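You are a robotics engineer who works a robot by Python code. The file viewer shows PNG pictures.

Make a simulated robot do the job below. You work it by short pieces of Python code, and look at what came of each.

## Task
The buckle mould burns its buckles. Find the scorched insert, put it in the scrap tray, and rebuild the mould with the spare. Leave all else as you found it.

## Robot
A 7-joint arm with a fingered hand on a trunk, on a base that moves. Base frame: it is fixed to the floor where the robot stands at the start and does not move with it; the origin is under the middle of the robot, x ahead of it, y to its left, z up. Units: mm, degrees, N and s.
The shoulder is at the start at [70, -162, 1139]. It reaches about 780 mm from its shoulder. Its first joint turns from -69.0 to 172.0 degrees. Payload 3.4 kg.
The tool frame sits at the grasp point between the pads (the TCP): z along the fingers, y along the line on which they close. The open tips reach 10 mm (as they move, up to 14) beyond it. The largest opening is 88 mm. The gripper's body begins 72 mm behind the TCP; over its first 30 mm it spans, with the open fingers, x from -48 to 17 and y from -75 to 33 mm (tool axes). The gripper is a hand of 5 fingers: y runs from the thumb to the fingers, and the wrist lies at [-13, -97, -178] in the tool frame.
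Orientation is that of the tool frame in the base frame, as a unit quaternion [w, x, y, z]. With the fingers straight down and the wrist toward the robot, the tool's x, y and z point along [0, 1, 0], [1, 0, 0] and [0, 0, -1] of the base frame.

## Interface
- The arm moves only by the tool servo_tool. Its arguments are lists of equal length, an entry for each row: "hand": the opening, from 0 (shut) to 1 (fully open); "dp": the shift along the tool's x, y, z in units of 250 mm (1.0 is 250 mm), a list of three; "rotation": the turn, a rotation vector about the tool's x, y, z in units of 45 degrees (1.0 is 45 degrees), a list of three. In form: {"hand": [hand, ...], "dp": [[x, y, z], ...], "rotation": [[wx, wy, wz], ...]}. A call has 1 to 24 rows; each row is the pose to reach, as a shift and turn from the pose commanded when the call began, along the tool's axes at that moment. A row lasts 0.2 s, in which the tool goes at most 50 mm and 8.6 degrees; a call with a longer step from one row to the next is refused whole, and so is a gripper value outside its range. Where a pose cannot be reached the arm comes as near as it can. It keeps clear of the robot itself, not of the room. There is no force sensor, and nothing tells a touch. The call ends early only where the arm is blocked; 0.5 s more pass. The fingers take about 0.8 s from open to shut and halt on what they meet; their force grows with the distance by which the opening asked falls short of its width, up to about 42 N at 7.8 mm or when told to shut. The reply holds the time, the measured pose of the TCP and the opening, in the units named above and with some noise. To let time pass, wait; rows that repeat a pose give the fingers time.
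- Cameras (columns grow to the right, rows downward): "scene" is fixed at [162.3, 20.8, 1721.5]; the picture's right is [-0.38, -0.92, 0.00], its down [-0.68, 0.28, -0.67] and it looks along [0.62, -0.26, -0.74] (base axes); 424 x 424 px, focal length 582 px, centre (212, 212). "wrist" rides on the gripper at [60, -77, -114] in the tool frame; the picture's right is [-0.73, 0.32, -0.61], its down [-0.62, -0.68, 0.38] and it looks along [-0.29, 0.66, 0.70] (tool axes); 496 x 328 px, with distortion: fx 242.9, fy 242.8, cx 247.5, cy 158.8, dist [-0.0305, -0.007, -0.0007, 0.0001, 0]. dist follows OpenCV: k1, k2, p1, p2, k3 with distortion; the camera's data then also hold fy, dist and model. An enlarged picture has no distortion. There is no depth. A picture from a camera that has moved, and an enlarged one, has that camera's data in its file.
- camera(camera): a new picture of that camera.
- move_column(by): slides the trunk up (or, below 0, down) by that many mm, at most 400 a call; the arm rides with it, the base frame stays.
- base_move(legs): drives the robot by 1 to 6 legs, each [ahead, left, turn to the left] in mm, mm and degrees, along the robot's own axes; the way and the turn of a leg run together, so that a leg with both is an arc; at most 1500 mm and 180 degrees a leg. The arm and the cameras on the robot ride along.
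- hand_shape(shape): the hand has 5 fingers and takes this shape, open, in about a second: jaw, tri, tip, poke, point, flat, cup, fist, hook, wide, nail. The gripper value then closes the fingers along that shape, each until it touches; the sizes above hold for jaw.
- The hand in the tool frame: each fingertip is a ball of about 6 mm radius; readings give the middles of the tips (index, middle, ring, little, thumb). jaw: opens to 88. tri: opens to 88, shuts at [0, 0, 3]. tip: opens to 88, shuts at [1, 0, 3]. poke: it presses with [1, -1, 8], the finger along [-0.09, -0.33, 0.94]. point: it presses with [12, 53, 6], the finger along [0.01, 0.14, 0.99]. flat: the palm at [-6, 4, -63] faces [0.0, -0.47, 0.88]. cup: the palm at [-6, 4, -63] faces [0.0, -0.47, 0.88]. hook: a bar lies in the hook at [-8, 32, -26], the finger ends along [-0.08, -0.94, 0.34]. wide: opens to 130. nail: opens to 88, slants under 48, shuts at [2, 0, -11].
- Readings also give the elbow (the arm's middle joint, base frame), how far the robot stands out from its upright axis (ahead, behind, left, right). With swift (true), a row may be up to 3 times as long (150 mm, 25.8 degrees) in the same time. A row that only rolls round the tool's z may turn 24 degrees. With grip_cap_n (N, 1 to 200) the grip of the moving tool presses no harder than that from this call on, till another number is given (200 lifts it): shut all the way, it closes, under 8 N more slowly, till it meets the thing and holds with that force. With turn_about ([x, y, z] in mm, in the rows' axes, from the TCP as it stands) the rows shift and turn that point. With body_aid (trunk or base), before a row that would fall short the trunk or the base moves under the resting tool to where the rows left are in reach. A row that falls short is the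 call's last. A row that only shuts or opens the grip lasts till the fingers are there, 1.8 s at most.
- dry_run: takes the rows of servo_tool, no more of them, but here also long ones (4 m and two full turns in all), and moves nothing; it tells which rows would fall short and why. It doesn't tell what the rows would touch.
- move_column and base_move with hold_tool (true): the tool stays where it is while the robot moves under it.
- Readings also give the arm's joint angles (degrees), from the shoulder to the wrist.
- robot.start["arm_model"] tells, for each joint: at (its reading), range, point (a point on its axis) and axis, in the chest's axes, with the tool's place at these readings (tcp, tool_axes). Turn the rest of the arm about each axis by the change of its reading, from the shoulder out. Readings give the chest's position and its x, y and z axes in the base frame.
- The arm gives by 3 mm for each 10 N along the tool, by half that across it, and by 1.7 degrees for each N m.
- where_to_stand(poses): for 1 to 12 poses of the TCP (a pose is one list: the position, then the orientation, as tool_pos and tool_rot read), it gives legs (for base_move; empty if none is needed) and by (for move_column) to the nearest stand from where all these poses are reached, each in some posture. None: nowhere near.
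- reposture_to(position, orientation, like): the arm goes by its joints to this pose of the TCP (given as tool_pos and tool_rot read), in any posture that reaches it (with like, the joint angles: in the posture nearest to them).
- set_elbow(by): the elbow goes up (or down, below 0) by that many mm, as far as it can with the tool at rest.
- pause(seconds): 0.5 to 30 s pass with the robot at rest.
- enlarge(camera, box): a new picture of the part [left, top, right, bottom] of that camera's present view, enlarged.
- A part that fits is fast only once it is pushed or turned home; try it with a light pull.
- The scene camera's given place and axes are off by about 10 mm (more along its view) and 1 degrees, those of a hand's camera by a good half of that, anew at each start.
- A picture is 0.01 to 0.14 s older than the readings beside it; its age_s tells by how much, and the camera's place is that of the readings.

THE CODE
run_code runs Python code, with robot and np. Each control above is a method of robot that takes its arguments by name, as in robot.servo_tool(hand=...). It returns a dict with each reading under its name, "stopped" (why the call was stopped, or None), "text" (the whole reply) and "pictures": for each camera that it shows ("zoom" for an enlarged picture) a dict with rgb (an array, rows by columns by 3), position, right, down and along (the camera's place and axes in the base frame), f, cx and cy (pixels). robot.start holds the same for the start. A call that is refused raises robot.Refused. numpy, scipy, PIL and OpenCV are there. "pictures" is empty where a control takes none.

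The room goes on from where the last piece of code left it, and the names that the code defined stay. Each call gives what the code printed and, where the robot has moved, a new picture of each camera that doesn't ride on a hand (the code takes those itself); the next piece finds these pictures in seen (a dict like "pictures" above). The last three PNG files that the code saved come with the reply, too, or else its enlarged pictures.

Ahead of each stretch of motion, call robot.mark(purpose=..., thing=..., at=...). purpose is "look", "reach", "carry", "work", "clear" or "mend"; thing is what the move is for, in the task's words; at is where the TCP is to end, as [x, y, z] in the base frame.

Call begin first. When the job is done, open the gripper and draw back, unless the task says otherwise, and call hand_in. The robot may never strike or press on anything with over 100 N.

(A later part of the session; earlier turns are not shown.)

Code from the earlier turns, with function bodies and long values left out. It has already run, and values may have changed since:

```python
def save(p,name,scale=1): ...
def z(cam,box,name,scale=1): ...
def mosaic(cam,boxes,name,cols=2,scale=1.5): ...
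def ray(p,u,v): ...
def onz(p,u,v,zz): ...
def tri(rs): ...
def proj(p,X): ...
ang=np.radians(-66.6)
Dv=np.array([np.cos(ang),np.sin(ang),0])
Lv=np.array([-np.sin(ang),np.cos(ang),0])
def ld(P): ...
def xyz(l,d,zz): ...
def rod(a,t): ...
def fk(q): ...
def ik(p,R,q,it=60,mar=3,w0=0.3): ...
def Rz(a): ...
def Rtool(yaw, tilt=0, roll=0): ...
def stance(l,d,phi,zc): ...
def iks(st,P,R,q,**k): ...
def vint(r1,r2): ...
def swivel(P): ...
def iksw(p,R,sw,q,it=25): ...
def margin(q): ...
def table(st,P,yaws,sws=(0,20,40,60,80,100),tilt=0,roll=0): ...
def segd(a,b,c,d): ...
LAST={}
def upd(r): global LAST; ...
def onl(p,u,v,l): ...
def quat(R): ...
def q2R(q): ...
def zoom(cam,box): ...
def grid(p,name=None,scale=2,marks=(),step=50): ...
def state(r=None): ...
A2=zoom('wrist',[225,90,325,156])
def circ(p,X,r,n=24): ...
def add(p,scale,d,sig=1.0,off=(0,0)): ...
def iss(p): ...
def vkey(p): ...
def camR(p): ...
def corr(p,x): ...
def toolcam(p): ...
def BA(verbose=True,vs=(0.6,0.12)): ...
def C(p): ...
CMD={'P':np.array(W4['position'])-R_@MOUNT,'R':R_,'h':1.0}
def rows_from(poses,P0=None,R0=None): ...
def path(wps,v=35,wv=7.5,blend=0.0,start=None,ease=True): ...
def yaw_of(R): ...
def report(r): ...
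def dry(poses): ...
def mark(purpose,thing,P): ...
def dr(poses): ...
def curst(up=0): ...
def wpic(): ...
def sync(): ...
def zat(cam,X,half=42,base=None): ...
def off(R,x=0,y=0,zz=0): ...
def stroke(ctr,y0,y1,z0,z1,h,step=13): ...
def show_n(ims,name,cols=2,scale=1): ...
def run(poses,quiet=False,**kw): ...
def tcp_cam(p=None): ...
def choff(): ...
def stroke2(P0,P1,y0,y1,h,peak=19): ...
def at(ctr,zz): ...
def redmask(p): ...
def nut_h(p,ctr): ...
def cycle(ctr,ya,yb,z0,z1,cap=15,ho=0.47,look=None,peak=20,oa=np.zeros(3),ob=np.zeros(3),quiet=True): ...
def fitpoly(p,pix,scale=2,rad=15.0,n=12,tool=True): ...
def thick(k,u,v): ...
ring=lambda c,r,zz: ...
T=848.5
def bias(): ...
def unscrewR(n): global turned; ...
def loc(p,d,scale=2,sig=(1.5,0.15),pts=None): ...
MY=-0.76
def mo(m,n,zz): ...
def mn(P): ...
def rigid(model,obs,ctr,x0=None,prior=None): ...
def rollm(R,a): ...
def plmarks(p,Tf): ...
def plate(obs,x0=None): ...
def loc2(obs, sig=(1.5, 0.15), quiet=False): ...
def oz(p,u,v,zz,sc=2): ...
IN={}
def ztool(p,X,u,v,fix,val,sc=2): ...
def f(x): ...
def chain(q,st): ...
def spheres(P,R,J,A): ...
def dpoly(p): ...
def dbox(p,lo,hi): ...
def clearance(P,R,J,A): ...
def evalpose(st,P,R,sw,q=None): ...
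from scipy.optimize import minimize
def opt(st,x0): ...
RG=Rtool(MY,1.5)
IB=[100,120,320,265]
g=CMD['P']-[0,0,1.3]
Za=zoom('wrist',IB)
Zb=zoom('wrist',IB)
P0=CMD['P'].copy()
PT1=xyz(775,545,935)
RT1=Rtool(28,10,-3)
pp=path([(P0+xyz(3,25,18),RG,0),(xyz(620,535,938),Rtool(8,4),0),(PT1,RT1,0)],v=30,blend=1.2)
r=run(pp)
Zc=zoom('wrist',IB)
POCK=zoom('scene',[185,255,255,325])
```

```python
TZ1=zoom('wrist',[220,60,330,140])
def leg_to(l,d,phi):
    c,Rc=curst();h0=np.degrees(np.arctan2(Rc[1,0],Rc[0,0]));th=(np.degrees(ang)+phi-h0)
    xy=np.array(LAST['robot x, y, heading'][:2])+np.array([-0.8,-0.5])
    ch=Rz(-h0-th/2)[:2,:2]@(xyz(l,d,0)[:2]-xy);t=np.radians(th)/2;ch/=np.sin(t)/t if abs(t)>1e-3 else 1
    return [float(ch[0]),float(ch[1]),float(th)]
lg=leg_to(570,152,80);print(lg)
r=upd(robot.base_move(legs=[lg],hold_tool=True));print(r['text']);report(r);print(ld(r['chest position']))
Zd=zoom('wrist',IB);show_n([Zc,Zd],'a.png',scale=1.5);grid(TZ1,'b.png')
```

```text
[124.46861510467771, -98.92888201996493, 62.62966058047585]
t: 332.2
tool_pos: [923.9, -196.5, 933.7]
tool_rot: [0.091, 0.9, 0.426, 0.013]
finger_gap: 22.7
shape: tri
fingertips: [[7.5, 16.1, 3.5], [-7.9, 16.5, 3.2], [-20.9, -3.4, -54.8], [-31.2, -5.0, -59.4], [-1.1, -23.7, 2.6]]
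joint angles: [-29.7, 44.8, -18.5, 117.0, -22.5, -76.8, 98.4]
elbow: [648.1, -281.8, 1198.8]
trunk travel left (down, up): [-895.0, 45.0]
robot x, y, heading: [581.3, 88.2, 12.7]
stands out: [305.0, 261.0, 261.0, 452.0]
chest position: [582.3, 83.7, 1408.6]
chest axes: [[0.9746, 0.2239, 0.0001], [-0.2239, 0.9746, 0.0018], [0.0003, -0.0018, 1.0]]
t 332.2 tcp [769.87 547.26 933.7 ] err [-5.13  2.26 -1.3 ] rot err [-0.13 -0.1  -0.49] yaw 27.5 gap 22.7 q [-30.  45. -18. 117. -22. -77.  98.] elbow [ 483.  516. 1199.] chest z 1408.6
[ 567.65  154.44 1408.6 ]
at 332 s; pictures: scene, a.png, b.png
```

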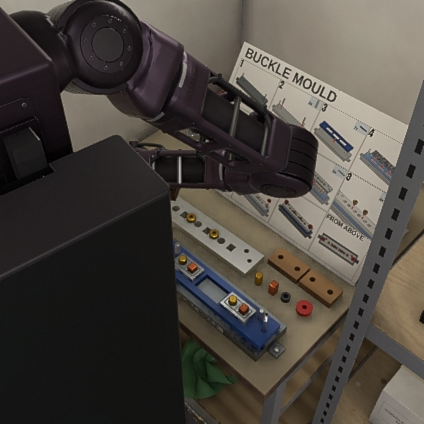

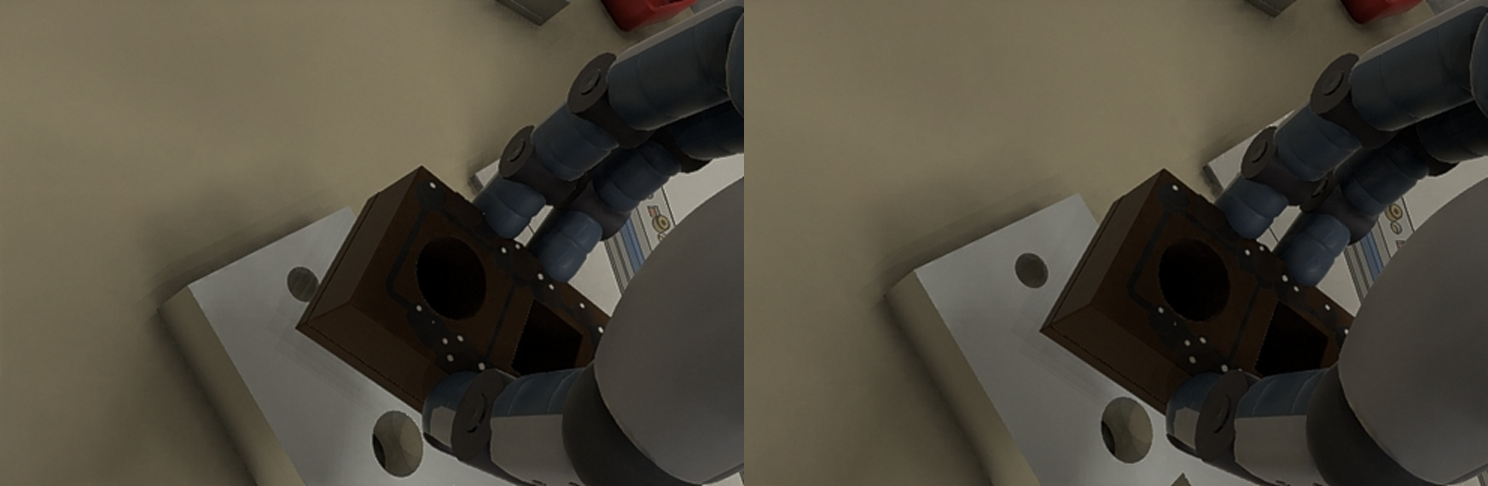

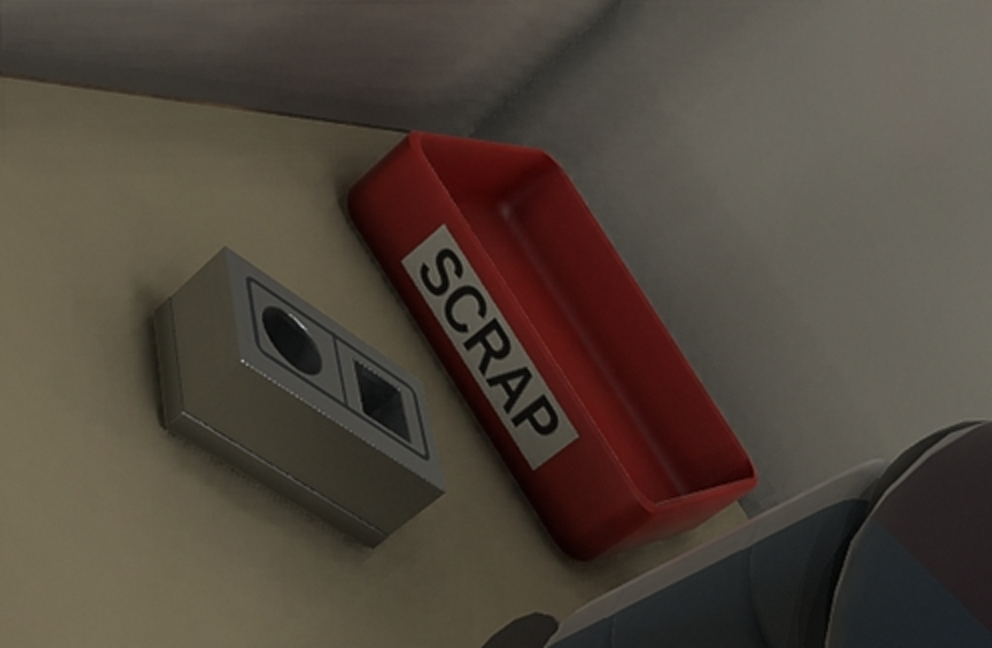

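```python
sync();print(ld(CMD['P']))
q=C(TZ1)
for nm,u,v,zz in (('FL rim',413,132,872.5),('BL rim',548,151,872.5),('BR rim',757,480,872.5),('FR rim',655,512,872.5),('FL bot',347,203,T),('FR bot',578,560,T),('spFL',227,246,869.7),('spNL',242,361,869.7),('spNR',444,490,869.7),('spFR',422,383,869.7),('wall',0,75,T),('wall',400,130,T)):
    print(nm,ld(onz(q,u/2,v/2,zz)))
print('tri',[ld(tri([ray(q,a/2,b/2),ray(C(A2),c/2,d/2)])[0]) for a,b,c,d in ((227,246,341,153),(242,361,326,233),(444,490,513,388),(422,383,521,308),(413,132,588,128))])
def checkpath(pp,st,sws=(0,25,50,75),every=1):
    for sw in sws:
        q=None;worst=None;mm=99
        for i,(P,R,h) in list(enumerate(pp))[::every]:
            cl,q,mg=evalpose(st,P,R,sw,q);mm=min(mm,mg)
            if worst is None or cl[0]<worst[0]: worst=(round(cl[0],1),cl[1:],i)
        print(' sw',sw,worst,'joint margin',round(mm))
RT=Rtool(16,25,-10)
PE=xyz(885,700,925)
p1=path([(xyz(850,610,935),Rtool(22,18,-7),0),(PE,RT,0)],v=30,blend=1)
checkpath(p1,curst(),every=2)
p2=path([(xyz(893,800,915),RT,0),(xyz(893,893,912),RT,0),(xyz(893,895,878),RT,0)],v=22,start=(PE,RT,0))
for dz in (-120,-140):
    print(dz);checkpath(p2,curst(dz),every=2)
```

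```text
[768.95 547.99 934.17]
FL rim [942.79 867.13 872.5 ]
BL rim [941.63 948.83 872.5 ]
BR rim [834.76 946.32 872.5 ]
FR rim [835.06 866.54 872.5 ]
FL bot [940.97 867.97 848.5 ]
FR bot [836.55 870.38 848.5 ]
spFL [911.74 755.24 869.7 ]
spNL [886.64 735.46 869.7 ]
spNR [853.56 779.53 869.7 ]
spFR [877.69 798.57 869.7 ]
wall [968.54 753.49 848.5 ]
wall [966.44 926.76 848.5 ]
tri [array([908.71, 747.08, 873.71]), array([884.72, 729.29, 873.06]), array([852.55, 773.85, 872.35]), array([876.23, 792.38, 872.43]), array([940.73, 861.17, 874.71])]
 sw 0 (np.float64(28.4), ('cam', 'wall'), 8) joint margin 9
 sw 25 (np.float64(28.4), ('cam', 'wall'), 8) joint margin 18
 sw 50 (np.float64(28.4), ('cam', 'wall'), 8) joint margin 7
 sw 75 (np.float64(28.4), ('cam', 'wall'), 8) joint margin -1
-120
 sw 0 (np.float64(17.7), ('elbow', 'mould'), 0) joint margin 20
 sw 25 (np.float64(18.8), ('elbow', 'mould'), 0) joint margin 7
 sw 50 (np.float64(20.1), ('fore', 'sheet'), 10) joint margin -3
 sw 75 (np.float64(17.7), ('fore', 'sheet'), 10) joint margin -9
-140
 sw 0 (np.float64(-0.3), ('elbow', 'mould'), 2) joint margin 17
 sw 25 (np.float64(0.8), ('elbow', 'mould'), 0) joint margin 4
 sw 50 (np.float64(16.1), ('fore', 'sheet'), 10) joint margin -6
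 sw 75 (np.float64(14.2), ('fore', 'sheet'), 10) joint margin -11
at 332 s; pictures: none, as the robot has not moved
```

```python
INS_C=np.array([[a*28,-3.2+b_*16,zz] for a in(-1,1) for b_ in(-1,1) for zz in (1.7,23.7)])
FING=[((-1,-28,3),7),((-1,-33,-10),9),((-1,-40,-28),11),((7,22,3),7),((-7,22,3),7),((7,28,-12),9),((-7,28,-12),9)]
WALLS=[((832,862,848),(946,867,873.5)),((832,945,848),(946,950,873.5)),((832,862,848),(837,950,873.5)),((941,862,848),(946,950,873.5))]
def traycl(P,R):
    a=min(dbox(ld(P+R@np.array(X)),*w_)-rr for X,rr in FING for w_ in WALLS)
    b=min(dbox(ld(P+R@X),*w_) for X in INS_C for w_ in WALLS)
    return min(a,b)
def zfloor(R): return 852.0-min((R@X)[2] for X in INS_C)
def opt2(dz,x0):
    st=curst(dz)
    def parts(x):
        l,d,yaw,tilt,roll=x;R=Rtool(yaw,tilt,roll);P=xyz(l,d,zfloor(R))
        ev=[evalpose(st,P,R,sw) for sw in (15,55)]
        return min(e[0][0]-(5 if e[0][2]=='wall' else 0) for e in ev),min(e[1][3] if e[2]>-50 else 0 for e in ev),traycl(P,R),P,ev
    def f(x):
        cl,el,tc,P,ev=parts(x);return -min(cl,1.6*tc)+max(0,25-el)+0.1*x[3]
    s=minimize(f,x0,method='Nelder-Mead',options=dict(maxfev=200,initial_simplex=np.vstack([x0,x0+np.diag([6,5,6,-6,5])])))
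    cl,el,tc,P,ev=parts(s.x);print(dz,s.x.round(1),round(cl,1),round(el),round(tc,1),ld(P),[e[0] for e in ev]);return s.x
for dz in (-125,-145,-165): opt2(dz,np.array([891,903,16,22,-10.]))
```

```text
-125 [891.4 911.6  41.8  19.4 -38.7] 19.9 25 13.3 [891.37 911.6  892.33] [(np.float64(25.913150056440557), 'fore', 'sheet'), (np.float64(19.92111600818295), 'fore', 'sheet')]
-145 [883.7 911.   49.5   6.5 -51.9] 27.2 30 17.1 [883.67 911.05 890.6 ] [(np.float64(31.674909373428548), 'fore', 'sheet'), (np.float64(27.214199876206074), 'fore', 'sheet')]
-165 [890.5 910.4  41.    6.8 -38.4] 26.3 33 16.4 [890.46 910.44 889.99] [(np.float64(30.151927134016574), 'fore', 'sheet'), (np.float64(26.32035476806881), 'fore', 'sheet')]
at 332 s; pictures: none, as the robot has not moved
```

```python
for dz in (-135,-155):
  st=curst(dz)
  for x in ((891,906,16,22,-10),(891,906,22,18,-16),(891,906,26,15,-20),(891,906,30,14,-25),(891,903,26,12,-20),(889,906,24,18,-19)):
    R=Rtool(*x[2:]);P=xyz(x[0],x[1],zfloor(R));ev=[evalpose(st,P,R,sw) for sw in (15,55)]
    print(dz,x,'z %.0f'%P[2],[(round(e[0][0]),e[0][1:]) for e in ev],'elbow',round(ev[0][1][3]),'J6',[round(e[1][5]) for e in ev],'tray %.1f'%traycl(P,R),'flat %.1f'%traycl(P-[0,0,9],R))
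```

```text
-135 (891, 906, 16, 22, -10) z 885 [(14, ('fore', 'sheet')), (10, ('fore', 'sheet'))] elbow 34 J6 [-34, -39] tray 1.5 flat -3.2
-135 (891, 906, 22, 18, -16) z 887 [(17, ('fore', 'sheet')), (13, ('fore', 'sheet'))] elbow 31 J6 [-35, -39] tray 5.2 flat -1.6
-135 (891, 906, 26, 15, -20) z 888 [(19, ('fore', 'sheet')), (16, ('fore', 'sheet'))] elbow 28 J6 [-36, -39] tray 7.6 flat 0.3
-135 (891, 906, 30, 14, -25) z 889 [(24, ('fore', 'sheet')), (21, ('fore', 'sheet'))] elbow 28 J6 [-35, -39] tray 9.3 flat 1.8
-135 (891, 903, 26, 12, -20) z 887 [(22, ('fore', 'sheet')), (19, ('fore', 'sheet'))] elbow 26 J6 [-37, -39] tray 6.8 flat -0.6
-135 (889, 906, 24, 18, -19) z 888 [(19, ('fore', 'sheet')), (15, ('fore', 'sheet'))] elbow 32 J6 [-36, -40] tray 6.1 flat -1.0
-155 (891, 906, 16, 22, -10) z 885 [(11, ('fore', 'sheet')), (6, ('fore', 'sheet'))] elbow 42 J6 [-39, -44] tray 1.5 flat -3.2
-155 (891, 906, 22, 18, -16) z 887 [(14, ('fore', 'sheet')), (9, ('fore', 'sheet'))] elbow 40 J6 [-41, -45] tray 5.2 flat -1.6
-155 (891, 906, 26, 15, -20) z 888 [(16, ('fore', 'sheet')), (12, ('fore', 'sheet'))] elbow 37 J6 [-41, -45] tray 7.6 flat 0.3
-155 (891, 906, 30, 14, -25) z 889 [(21, ('fore', 'sheet')), (16, ('fore', 'sheet'))] elbow 37 J6 [-41, -45] tray 9.3 flat 1.8
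-155 (891, 903, 26, 12, -20) z 887 [(18, ('fore', 'sheet')), (14, ('fore', 'sheet'))] elbow 36 J6 [-43, -46] tray 6.8 flat -0.6
-155 (889, 906, 24, 18, -19) z 888 [(16, ('fore', 'sheet')), (11, ('fore', 'sheet'))] elbow 40 J6 [-41, -45] tray 6.1 flat -1.0
at 332 s; pictures: none, as the robot has not moved
```

```python
RT=Rtool(30,12,-24)
PE=xyz(884,745,925)
p1=path([(xyz(855,620,935),Rtool(30,11,-15),0),(PE,RT,0)],v=28,blend=1.2)
checkpath(p1,curst(),every=2);print(dr(p1))
p2=path([(xyz(889,830,922),RT,0),(xyz(891,905,918),RT,0)],v=22,start=(PE,RT,0))
checkpath(p2,curst(-138),every=2)
mark('carry','scorched insert',xyz(891,907,888))
r=run(p1);print(r['fingertips'])
grid(wpic(),'a.png')
```

```text
sw 0 (np.float64(33.2), ('cam', 'wall'), 10) joint margin 9
 sw 25 (np.float64(33.2), ('cam', 'wall'), 10) joint margin 15
 sw 50 (np.float64(33.2), ('cam', 'wall'), 10) joint margin 7
 sw 75 (np.float64(33.2), ('cam', 'wall'), 10) joint margin 1
every row is in reach
 sw 0 (np.float64(13.3), ('elbow', 'mould'), 0) joint margin 12
 sw 25 (np.float64(22.9), ('elbow', 'mould'), 0) joint margin 4
 sw 50 (np.float64(23.6), ('fore', 'sheet'), 8) joint margin -1
 sw 75 (np.float64(23.7), ('fore', 'sheet'), 8) joint margin -1
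t 335.3 tcp [886.81 743.87 924.1 ] err [ 2.81 -1.13 -0.9 ] rot err [ 0.26 -0.03 -0.02] yaw 30.0 gap 22.6 q [ 10.  35.  -9.  66. -19. -62.  60.] elbow [ 644.  509. 1163.] chest z 1408.9
[[7.5, 16.1, 3.5], [-7.9, 16.5, 3.2], [-20.9, -3.4, -54.8], [-31.2, -5.0, -59.4], [-1.1, -23.7, 2.6]]
at 335 s; pictures: scene, a.png
```

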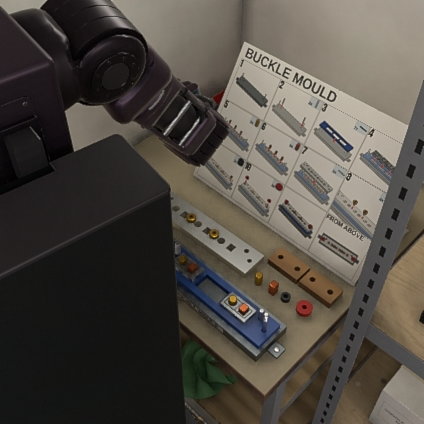

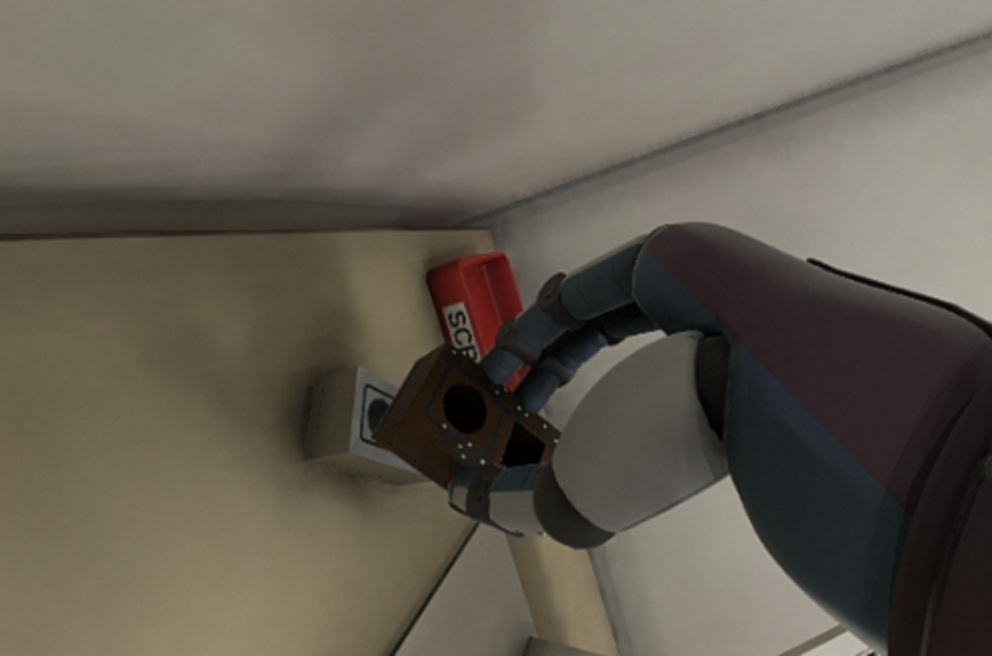

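```python
def nowclear():
    return clearance(*chain(np.array(LAST['joint angles']),curst()))
print(nowclear())
p1=path([(xyz(886,800,923),RT,0)],v=22);print(dr(p1));checkpath(p1,curst(),sws=(20,50),every=3)
r=run(p1);print(nowclear())
r=upd(robot.move_column(by=-135,hold_tool=True));report(r);print(nowclear());
W8=wpic();grid(W8,'a.png')
```

```text
(np.float64(29.755144640675667), 'cam', 'wall')
every row is in reach
 sw 20 (np.float64(31.6), ('cam', 'wall'), 3) joint margin 29
 sw 50 (np.float64(31.5), ('cam', 'wall'), 3) joint margin 21
t 336.8 tcp [888.91 799.7  923.7 ] err [ 2.91 -0.3   0.7 ] rot err [0.29 0.07 0.11] yaw 30.1 gap 22.8 q [ 18.  37. -10.  48. -18. -50.  57.] elbow [ 680.  521. 1180.] chest z 1408.9
(np.float64(27.18108496090474), 'cam', 'wall')
t 339.5 tcp [889.08 798.79 924.5 ] err [ 3.08 -1.21  1.5 ] rot err [0.3  0.03 0.25] yaw 30.2 gap 23.2 q [ 11.  50.  -4.  81.  -2. -74.  46.] elbow [ 628.  566. 1078.] chest z 1272.8
(np.float64(28.344500668759338), 'cam', 'wall')
at 339 s; pictures: scene, a.png
```

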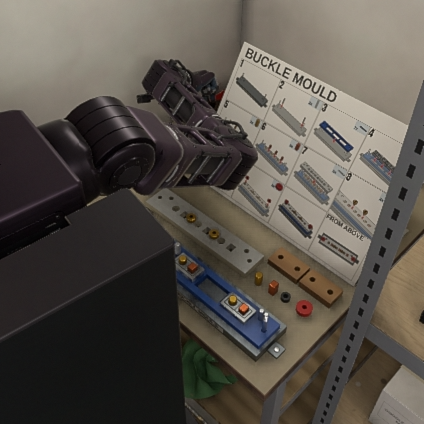

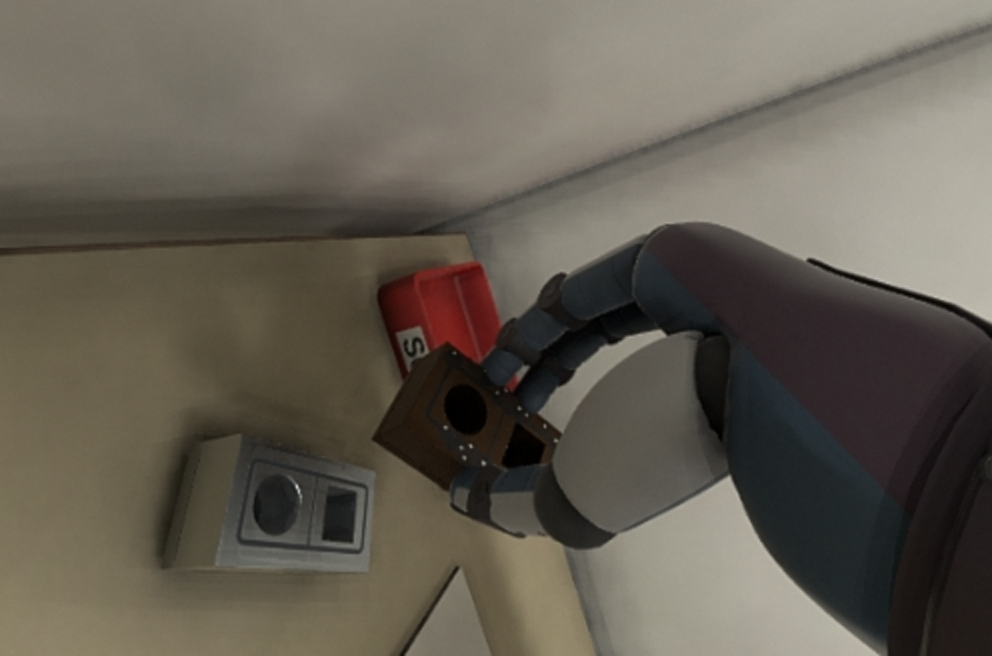

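```python
SZ=zoom('wrist',[70,200,200,295]);grid(SZ,'a.png')
q=C(W8)
print('prop rear',ld(onz(q,458/2,566/2,T)),ld(onz(q,400/2,650/2,T)),'tray FL rim',ld(onz(q,417/2,271/2,872.5)),'BL rim',ld(onz(q,480/2,262/2,872.5)),'table corner',ld(onz(q,466/2,234/2,T)))
p2=path([(xyz(889,860,921),RT,0),(xyz(889,905,917),RT,0)],v=20);print(dr(p2+[(xyz(889,907,884),RT,0)]))
r=run(p2);print(nowclear(),ld(tcp_cam()[0]))
W9=wpic();grid(W9,'b.png');grid(zoom('scene',[130,30,290,190]),'c.png')
```

```text
prop rear [798.1  857.96 848.5 ] [801.12 802.33 848.5 ] tray FL rim [944.15 868.69 872.5 ] BL rim [941.46 949.46 872.5 ] table corner [ 965.67 1000.09  848.5 ]
every row is in reach
t 341.2 tcp [891.56 905.12 918.6 ] err [2.56 0.12 1.6 ] rot err [ 0.28 -0.16  0.06] yaw 30.1 gap 23.3 q [ 33.  49.  -8.  41.  -1. -48.  34.] elbow [ 700.  577. 1116.] chest z 1272.9
(np.float64(24.167040073866325), 'fore', 'sheet') [890.82 904.65 916.76]
at 341 s; pictures: scene, a.png, b.png, c.png
```

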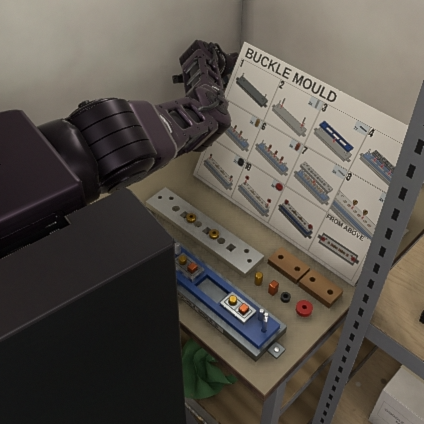

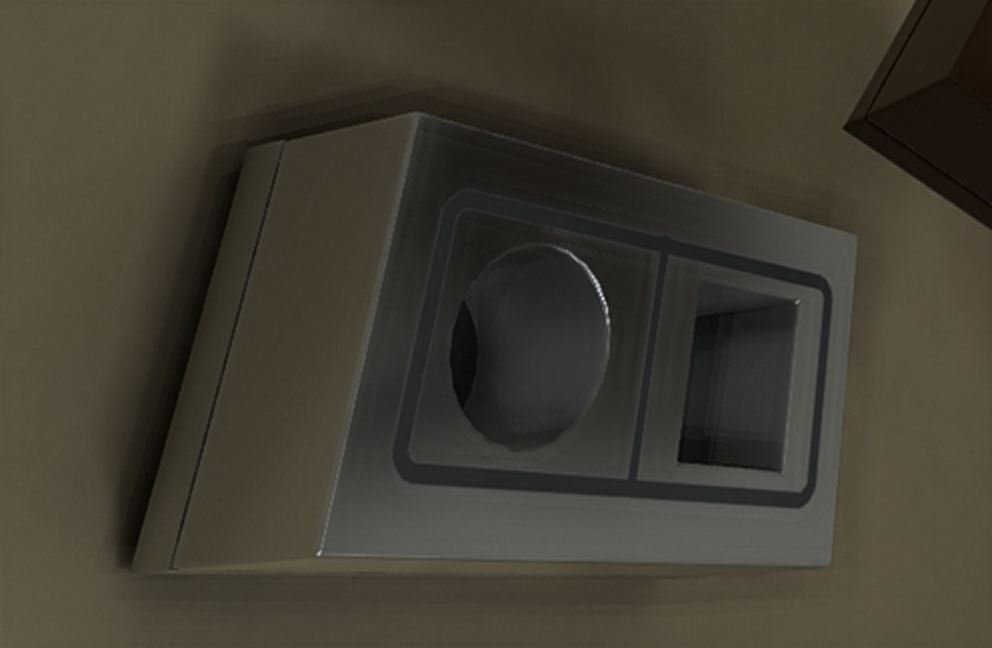

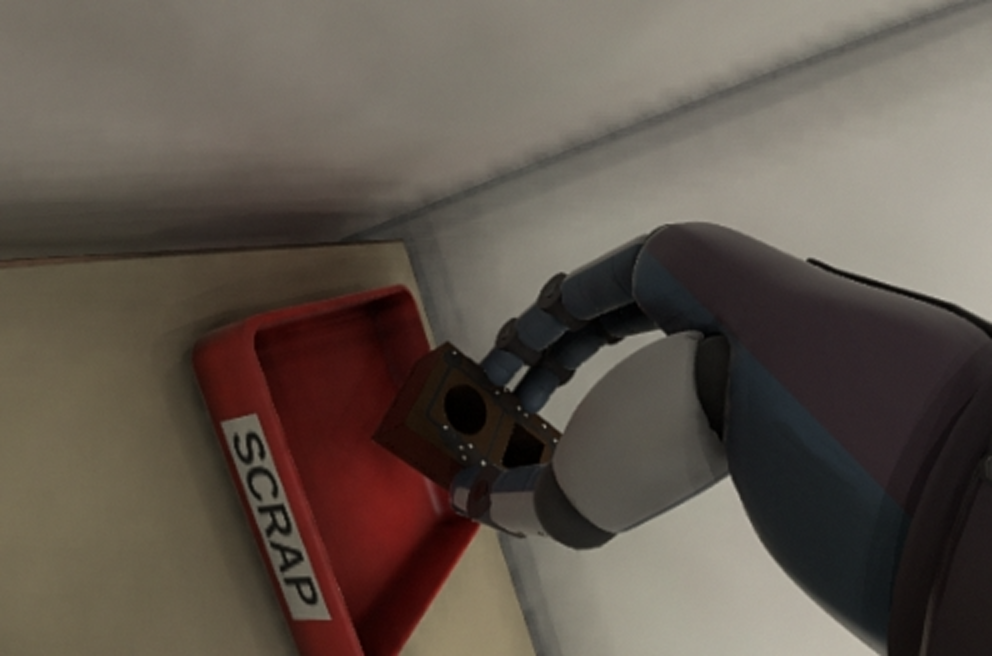

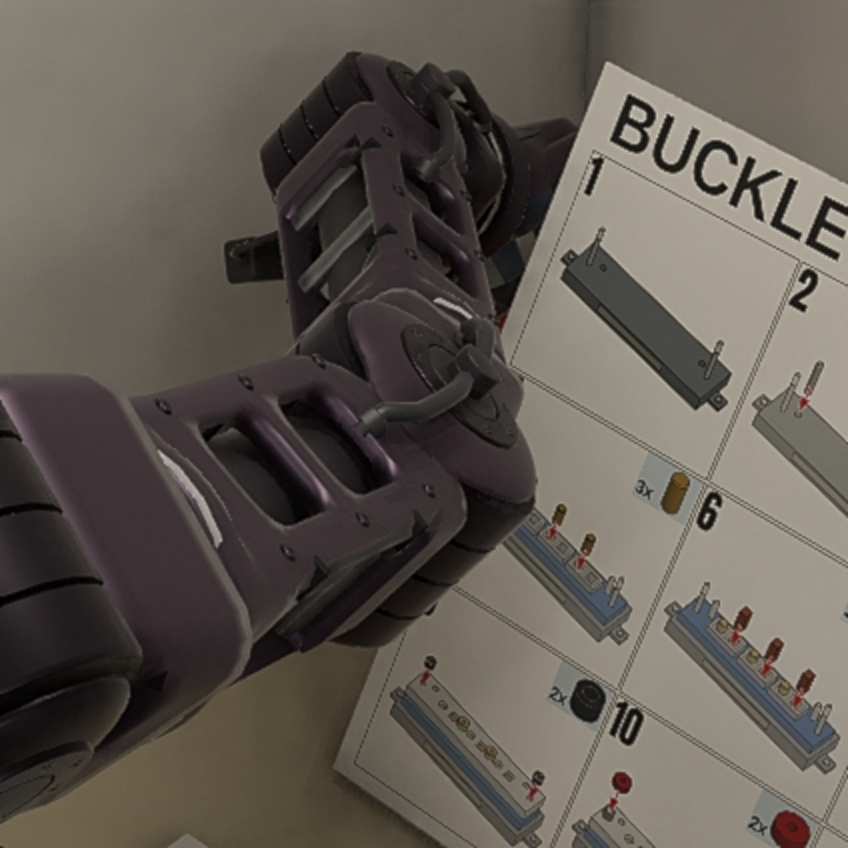

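```python
b=tcp_cam()[0]-CMD['P'];print(ld(b))
for zz in (889,885,882): print(zz,traycl(xyz(891,910,zz),RT),evalpose(curst(),xyz(891,910,zz),RT,35)[0])
g=xyz(891,910,883.5)-b
pp=path([(g+[0,0,8],RT,0,9),(g,RT,0,3)],blend=0.4);print(dr(pp))
r=run(pp);print(nowclear(),ld(tcp_cam()[0]),r['fingertips'])
grid(wpic(),'a.png')
```

```text
[ 1.82 -0.35 -0.24]
889 9.384753053516649 (np.float64(19.34466479194726), 'fore', 'sheet')
885 6.252085949802327 (np.float64(19.675755704605436), 'fore', 'sheet')
882 4.832165183422939 (-99, 'ik', '')
every row is in reach
t 343.5 tcp [893.63 909.4  884.7 ] err [ 4.45 -0.95  0.96] rot err [ 0.39 -0.05  0.07] yaw 30.0 gap 22.3 q [ 45.  44. -11.  16. -11. -33.  37.] elbow [ 749.  564. 1135.] chest z 1275.2
(np.float64(22.589796505617834), 'fore', 'sheet') [892.74 910.13 883.54] [[6.7, 17.3, 4.2], [-7.9, 14.8, 3.3], [-20.9, -3.4, -54.8], [-31.2, -5.0, -59.4], [-1.5, -22.4, 2.3]]
at 343 s; pictures: scene, a.png
```

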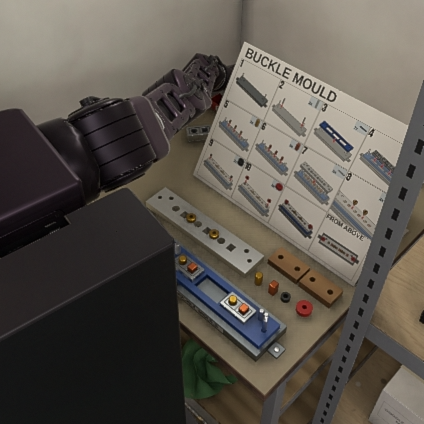

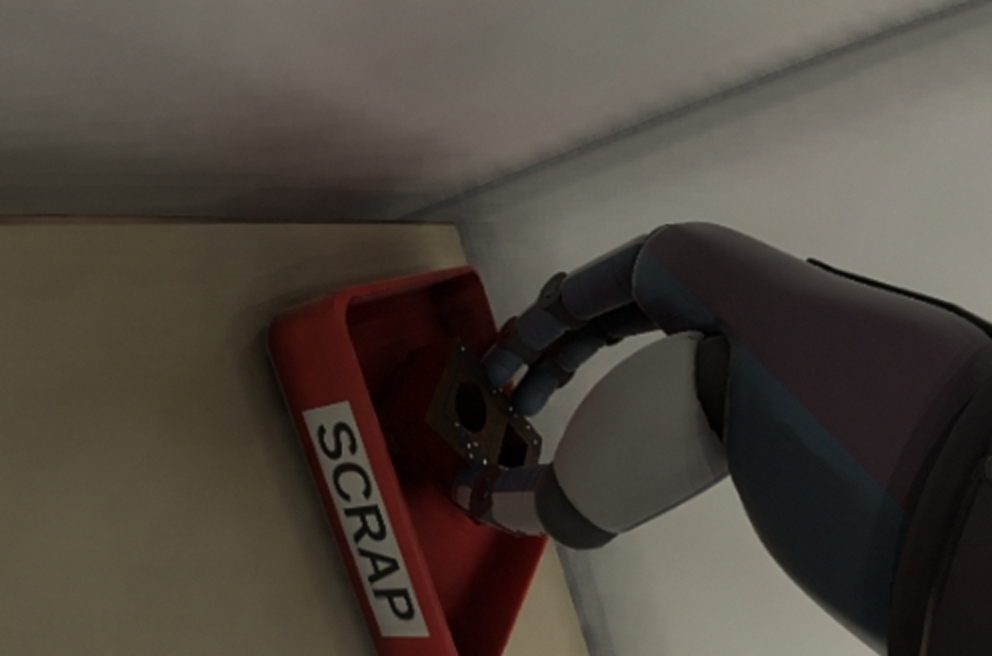

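```python
q=C(SZ);cs=[onz(q,(u+.5)/2-.5,(v+.5)/2-.5,870.5) for u,v in ((416,112),(318,555),(857,236),(830,568))]
print([ld(c) for c in cs],np.linalg.norm(cs[0]-cs[1]),np.linalg.norm(cs[0]-cs[2]))
SPC=np.mean(cs,0);ax=(cs[0]+cs[1]-cs[2]-cs[3]);ax/=np.linalg.norm(ax);SY=np.degrees(np.arctan2(-ax@Dv,ax@Lv));print(ld(SPC),SY)
assert np.linalg.norm(ld(SPC)-[884,767,870])<8 and 45<SY<58
P0=CMD['P'].copy()
mark('clear','scorched insert',P0+[0,0,35])
r=run([(P0,RT,0.46)])
TD=wpic();grid(TD,'a.png')
RS=Rtool(SY,1.5,-15)
GS=SPC+[0,0,-4.5]-RS@np.array([0,-1.5,3.4])
pp=path([(P0+xyz(0,-3,33),RT,0.48,14),(xyz(887,820,917),Rtool(36,8,-21),0.5),(GS+[0,0,32]-b,RS,0.52)],v=24,blend=1.0);checkpath(pp,curst(),sws=(20,55),every=2);print(dr(pp))
checkpath([(GS,RS,0)],curst(),sws=(20,55,80))
```

```text
[array([912.27, 754.09, 870.5 ]), array([887.  , 734.97, 870.5 ]), array([878.16, 798.24, 870.5 ]), array([852.78, 778.99, 870.5 ])] 31.69695984708808 55.78923283562541
[882.55 766.57 870.5 ] 52.2240884471398
t 345.0 tcp [892.95 909.21 884.8 ] err [ 3.77 -1.13  1.06] rot err [ 0.28 -0.05  0.08] yaw 30.1 gap 40.7 q [ 46.  44. -11.  14. -12. -32.  37.] elbow [ 752.  563. 1136.] chest z 1275.2
 sw 20 (np.float64(19.5), ('fore', 'sheet'), 0) joint margin 6
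 sw 55 (np.float64(18.0), ('fore', 'sheet'), 0) joint margin 5
every row is in reach
 sw 20 (np.float64(15.4), ('j7', 'sheet'), 0) joint margin 19
 sw 55 (np.float64(15.3), ('j7', 'sheet'), 0) joint margin 25
 sw 80 (np.float64(15.3), ('j7', 'sheet'), 0) joint margin 32
at 345 s; pictures: scene, a.png
```

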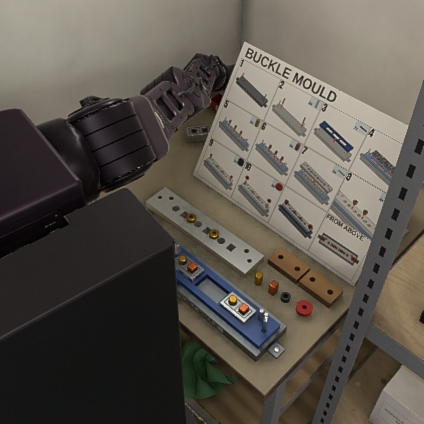

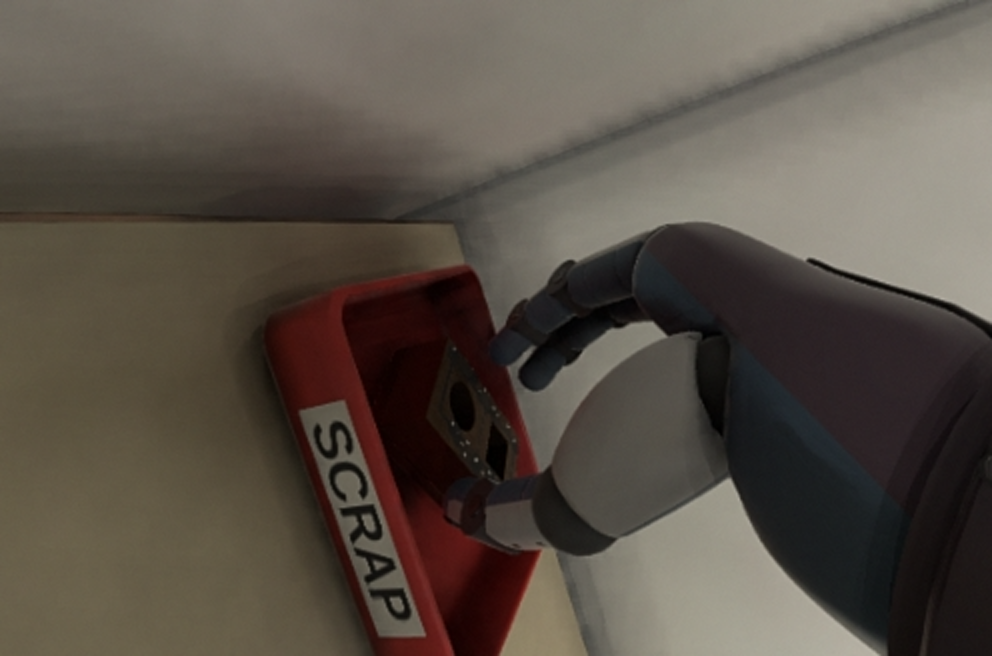

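```python
mark('reach','spare insert',GS)
r=run(pp);print(nowclear(),ld(tcp_cam()[0]))
SB2=[110,130,330,275]
Za=zoom('wrist',SB2);grid(Za,'a.png',marks=[proj(C(Za),c) for c in cs]);grid(wpic(),'b.png')
```

```text
t 347.7 tcp [885.79 765.12 902.2 ] err [ 3.4  -1.97  0.64] rot err [ 0.15 -0.03  0.06] yaw 52.3 gap 44.8 q [ -2.  56.   3.  86.  26. -58.  27.] elbow [ 581.  581. 1104.] chest z 1274.4
(np.float64(24.57109964022323), 'hand', 'sheet') [885.65 765.55 901.93]
at 348 s; pictures: scene, a.png, b.png
```

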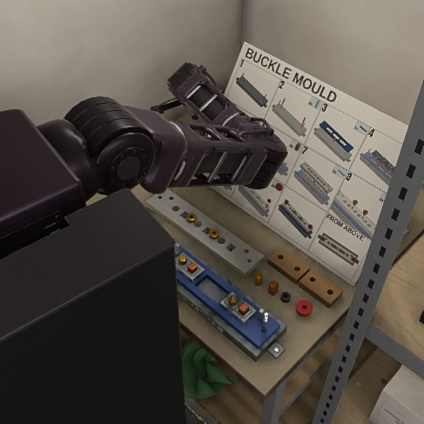

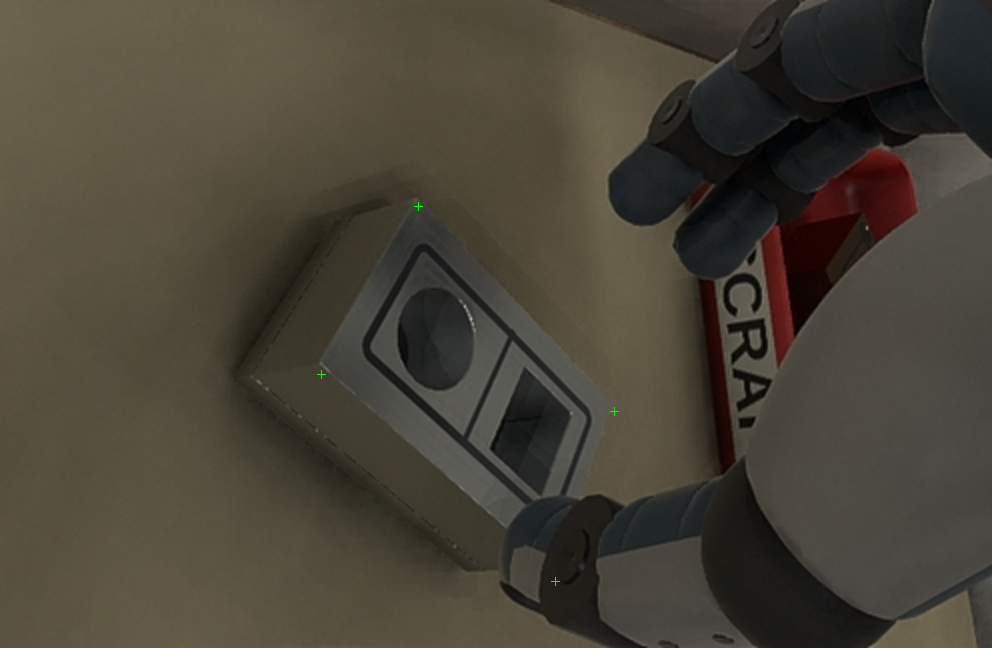

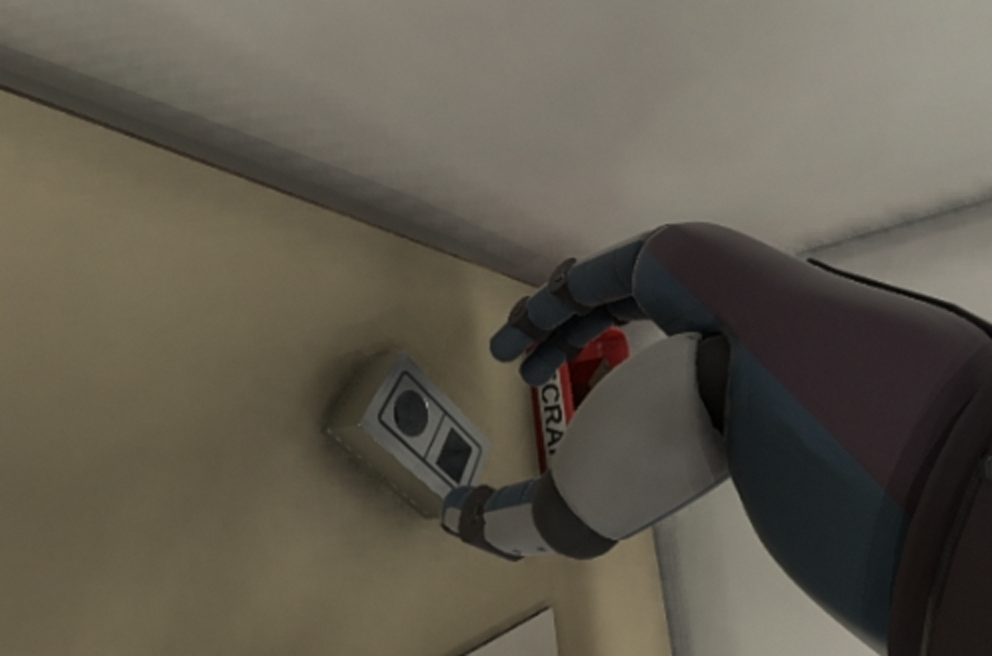

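```python
Pt,Rt=loc2([(Za,2,[(cs[0],417,197),(cs[1],320,365),(cs[2],615,404)])]);b=Pt-CMD['P'];assert np.linalg.norm(b)<6
g=GS-b
r=run(path([(g,RS,0.48)],v=9));print(nowclear(),ld(tcp_cam()[0]),ld(GS))
Za=zoom('wrist',SB2);grid(Za,'a.png',marks=[proj(C(Za),c) for c in cs])
```

```text
loc: shift [-1.07  0.56 -0.57] rot [-0.04 -0.02  0.01] res 0.5 tcp(mn) [331.43 299.65 901.31] bias(mn) [ 2.07 -1.04 -0.25] rot err [ 0.02 -0.04 -0.09]
t 349.2 tcp [886.38 766.02 870.3 ] err [ 4.25 -1.73  0.73] rot err [ 0.15 -0.03  0.06] yaw 52.3 gap 42.7 q [ -1.  53.   1.  81.  23. -54.  26.] elbow [ 586.  570. 1086.] chest z 1274.4
(np.float64(17.83082459659218), 'j7', 'sheet') [883.88 765.82 869.04] [884.21 766.74 869.32]
at 349 s; pictures: scene, a.png
```

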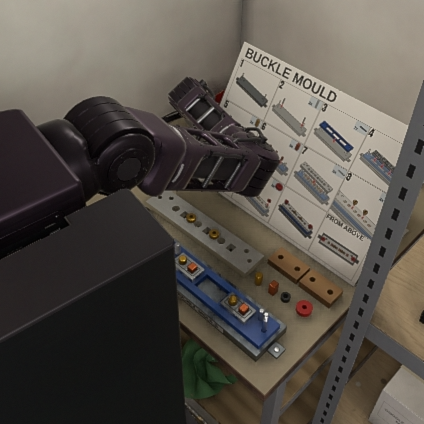

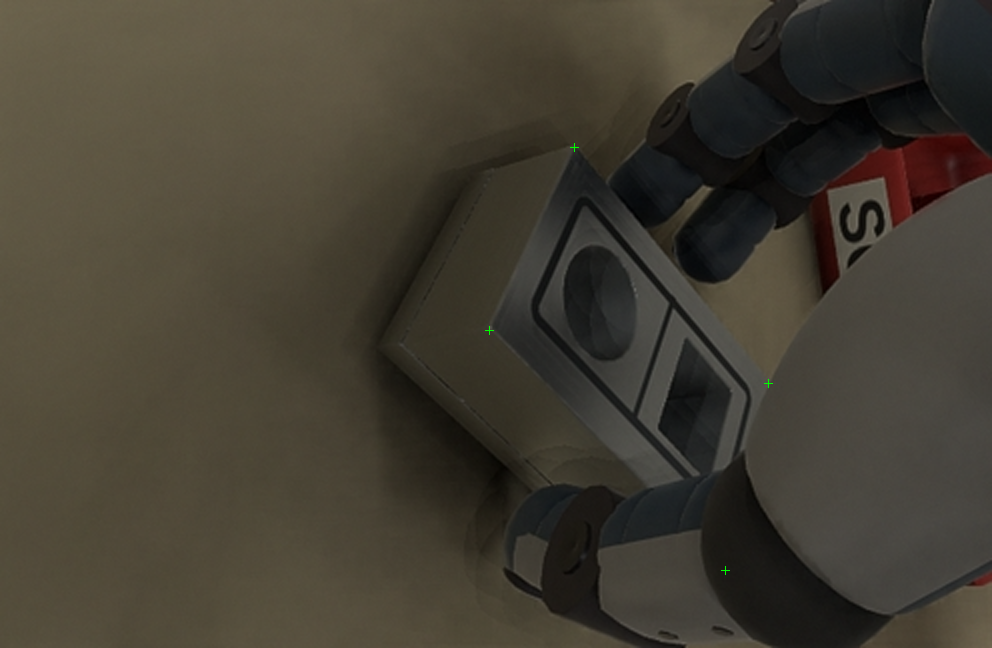

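```python
g=CMD['P']-[0,0,0.8]
r=run([(g,RS,0.43),(g,RS,0.0)],grip_cap_n=15);print(r['fingertips'])
Zb=zoom('wrist',SB2)
mark('carry','spare insert',mo(0,0,892))
r=run(path([(g+[0,0,35],RS,0)],v=10));print(r['fingertips'],nowclear())
Zc=zoom('wrist',SB2);grid(Zb,'a.png');grid(Zc,'b.png')
```

```text
t 351.2 tcp [884.77 766.2  870.1 ] err [ 2.64 -1.56  1.33] rot err [ 0.14 -0.01 -0.1 ] yaw 52.1 gap 26.2 q [ -1.  53.   1.  80.  23. -54.  26.] elbow [ 586.  570. 1086.] chest z 1274.4
[[8.3, 17.4, 3.2], [-6.8, 17.9, 3.3], [-20.5, -6.0, -50.9], [-30.4, -7.5, -55.9], [0.1, -21.7, 1.9]]
t 352.6 tcp [884.97 766.5  905.2 ] err [ 2.84 -1.25  1.43] rot err [ 0.15 -0.03  0.06] yaw 52.3 gap 25.9 q [ -2.  57.   2.  86.  27. -58.  28.] elbow [ 580.  585. 1108.] chest z 1274.1
[[8.3, 17.4, 3.2], [-6.8, 17.9, 3.3], [-21.4, -4.3, -55.0], [-31.6, -4.4, -59.1], [0.1, -21.7, 1.9]] (np.float64(24.717825437078176), 'hand', 'sheet')
at 353 s; pictures: scene, a.png, b.png
```

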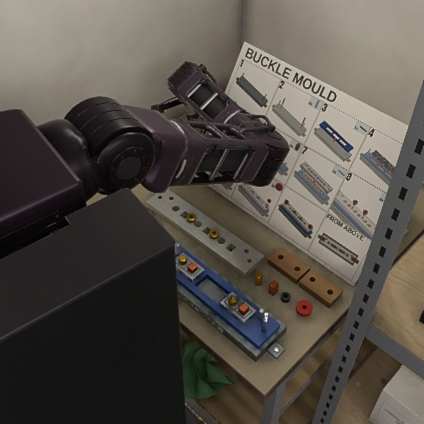

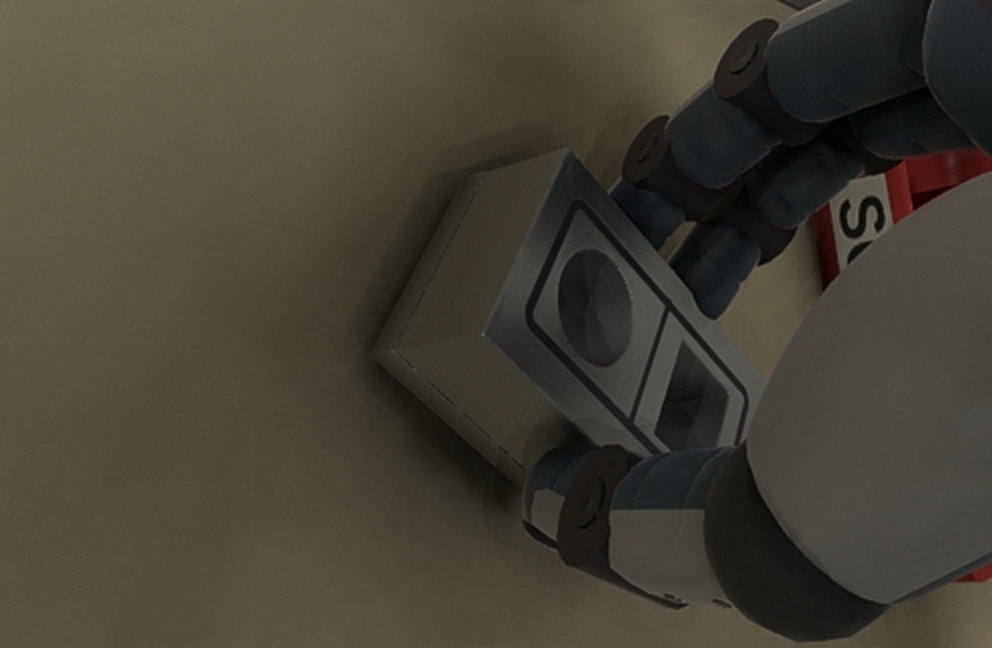

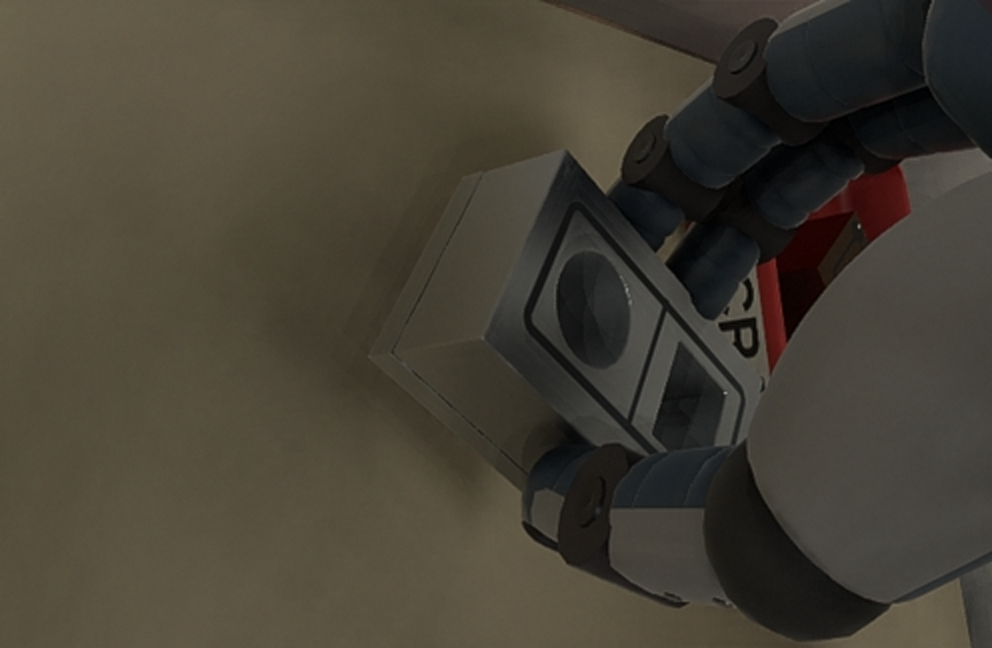

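```python
PA=xyz(868,685,928);RA=Rtool(48,1.5,-15)
PT2=xyz(722,532,942);RT2=Rtool(25,1.5,-15)
pa_=path([(xyz(882,745,925),RS,0),(PA,RA,0)],v=26,blend=1);checkpath(pa_,curst(),sws=(40,60),every=2);print(dr(pa_))
pb_=path([(xyz(830,590,938),Rtool(40,1.5,-15),0),(PT2,RT2,0)],v=28,blend=1,start=(PA,RA,0));checkpath(pb_,curst(171),sws=(20,40,60),every=2)
for s in np.linspace(0,1,5):
    st=stance(568-20*s-20*np.sin(np.pi*s),154-149*s,80-60*s,1445)
    print(s,[(lambda a:(round(a[0][0]),a[0][1:],round(a[2])))(evalpose(st,PT2,RT2,sw)) for sw in (10,40,70)])
```

```text
sw 40 (np.float64(23.6), ('hand', 'sheet'), 0) joint margin 1
 sw 60 (np.float64(23.6), ('hand', 'sheet'), 0) joint margin 5
every row is in reach
 sw 20 (np.float64(32.0), ('hand', 'mould'), 8) joint margin 16
 sw 40 (np.float64(32.0), ('hand', 'mould'), 8) joint margin 7
 sw 60 (np.float64(32.0), ('hand', 'mould'), 8) joint margin 0
0.0 [(30, ('hand', 'mould'), 15), (29, ('hand', 'mould'), 8), (29, ('hand', 'mould'), -3)]
0.25 [(29, ('hand', 'mould'), 14), (29, ('hand', 'mould'), 3), (29, ('hand', 'mould'), -3)]
0.5 [(29, ('hand', 'mould'), 14), (30, ('hand', 'mould'), 5), (29, ('hand', 'mould'), 1)]
0.75 [(29, ('hand', 'mould'), 18), (29, ('hand', 'mould'), 12), (29, ('hand', 'mould'), 10)]
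1.0 [(29, ('hand', 'mould'), 16), (29, ('hand', 'mould'), 23), (30, ('hand', 'mould'), 23)]
at 353 s; pictures: scene
```

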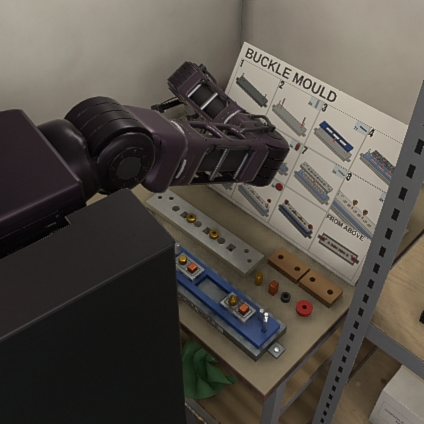

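```python
PA=xyz(876,700,912);RA=RS
PT2=xyz(728,535,935);RT2=Rtool(44,1.5,-15)
pa_=path([(PA,RA,0)],v=24);print(dr(pa_))
r=run(pa_);print(nowclear())
r=upd(robot.move_column(by=170,hold_tool=True));report(r);print(nowclear());sync()
pb_=path([(xyz(845,605,932),Rtool(48,1.5,-15),0),(PT2,RT2,0)],v=28,blend=1.2);checkpath(pb_,curst(),sws=(20,40,60),every=2);t_=dr(pb_);print(t_)
assert 'every row' in t_
r=run(pb_);print(nowclear())
Zd=zoom('wrist',SB2);show_n([Zc,Zd],'a.png',scale=1.5)
```

```text
every row is in reach
t 354.1 tcp [879.2  697.76 913.4 ] err [ 3.2  -2.24  1.4 ] rot err [ 0.15 -0.03  0.06] yaw 52.3 gap 25.8 q [-10.  55.   5. 103.  20. -69.  37.] elbow [ 562.  574. 1094.] chest z 1274.1
(np.float64(52.36114108958938), 'hand', 'sheet')
t 357.4 tcp [879.74 699.52 912.9 ] err [ 3.74 -0.48  0.9 ] rot err [ 0.15 -0.03  0.06] yaw 52.3 gap 25.8 q [  0.  38.  -7.  69.   3. -41.  37.] elbow [ 603.  515. 1198.] chest z 1443.7
(np.float64(52.30113175000285), 'hand', 'sheet')
 sw 20 (np.float64(21.2), ('hand', 'mould'), 10) joint margin 15
 sw 40 (np.float64(21.2), ('hand', 'mould'), 10) joint margin 23
 sw 60 (np.float64(21.2), ('hand', 'mould'), 10) joint margin 19
every row is in reach
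t 360.6 tcp [729.2  534.24 936.4 ] err [ 1.2  -0.76  1.4 ] rot err [0.1  0.23 0.35] yaw 44.3 gap 25.2 q [-38.  24.   1. 114. -22. -61.  56.] elbow [ 439.  422. 1204.] chest z 1442.6
(np.float64(22.087165957050104), 'hand', 'mould')
at 361 s; pictures: scene, a.png
```

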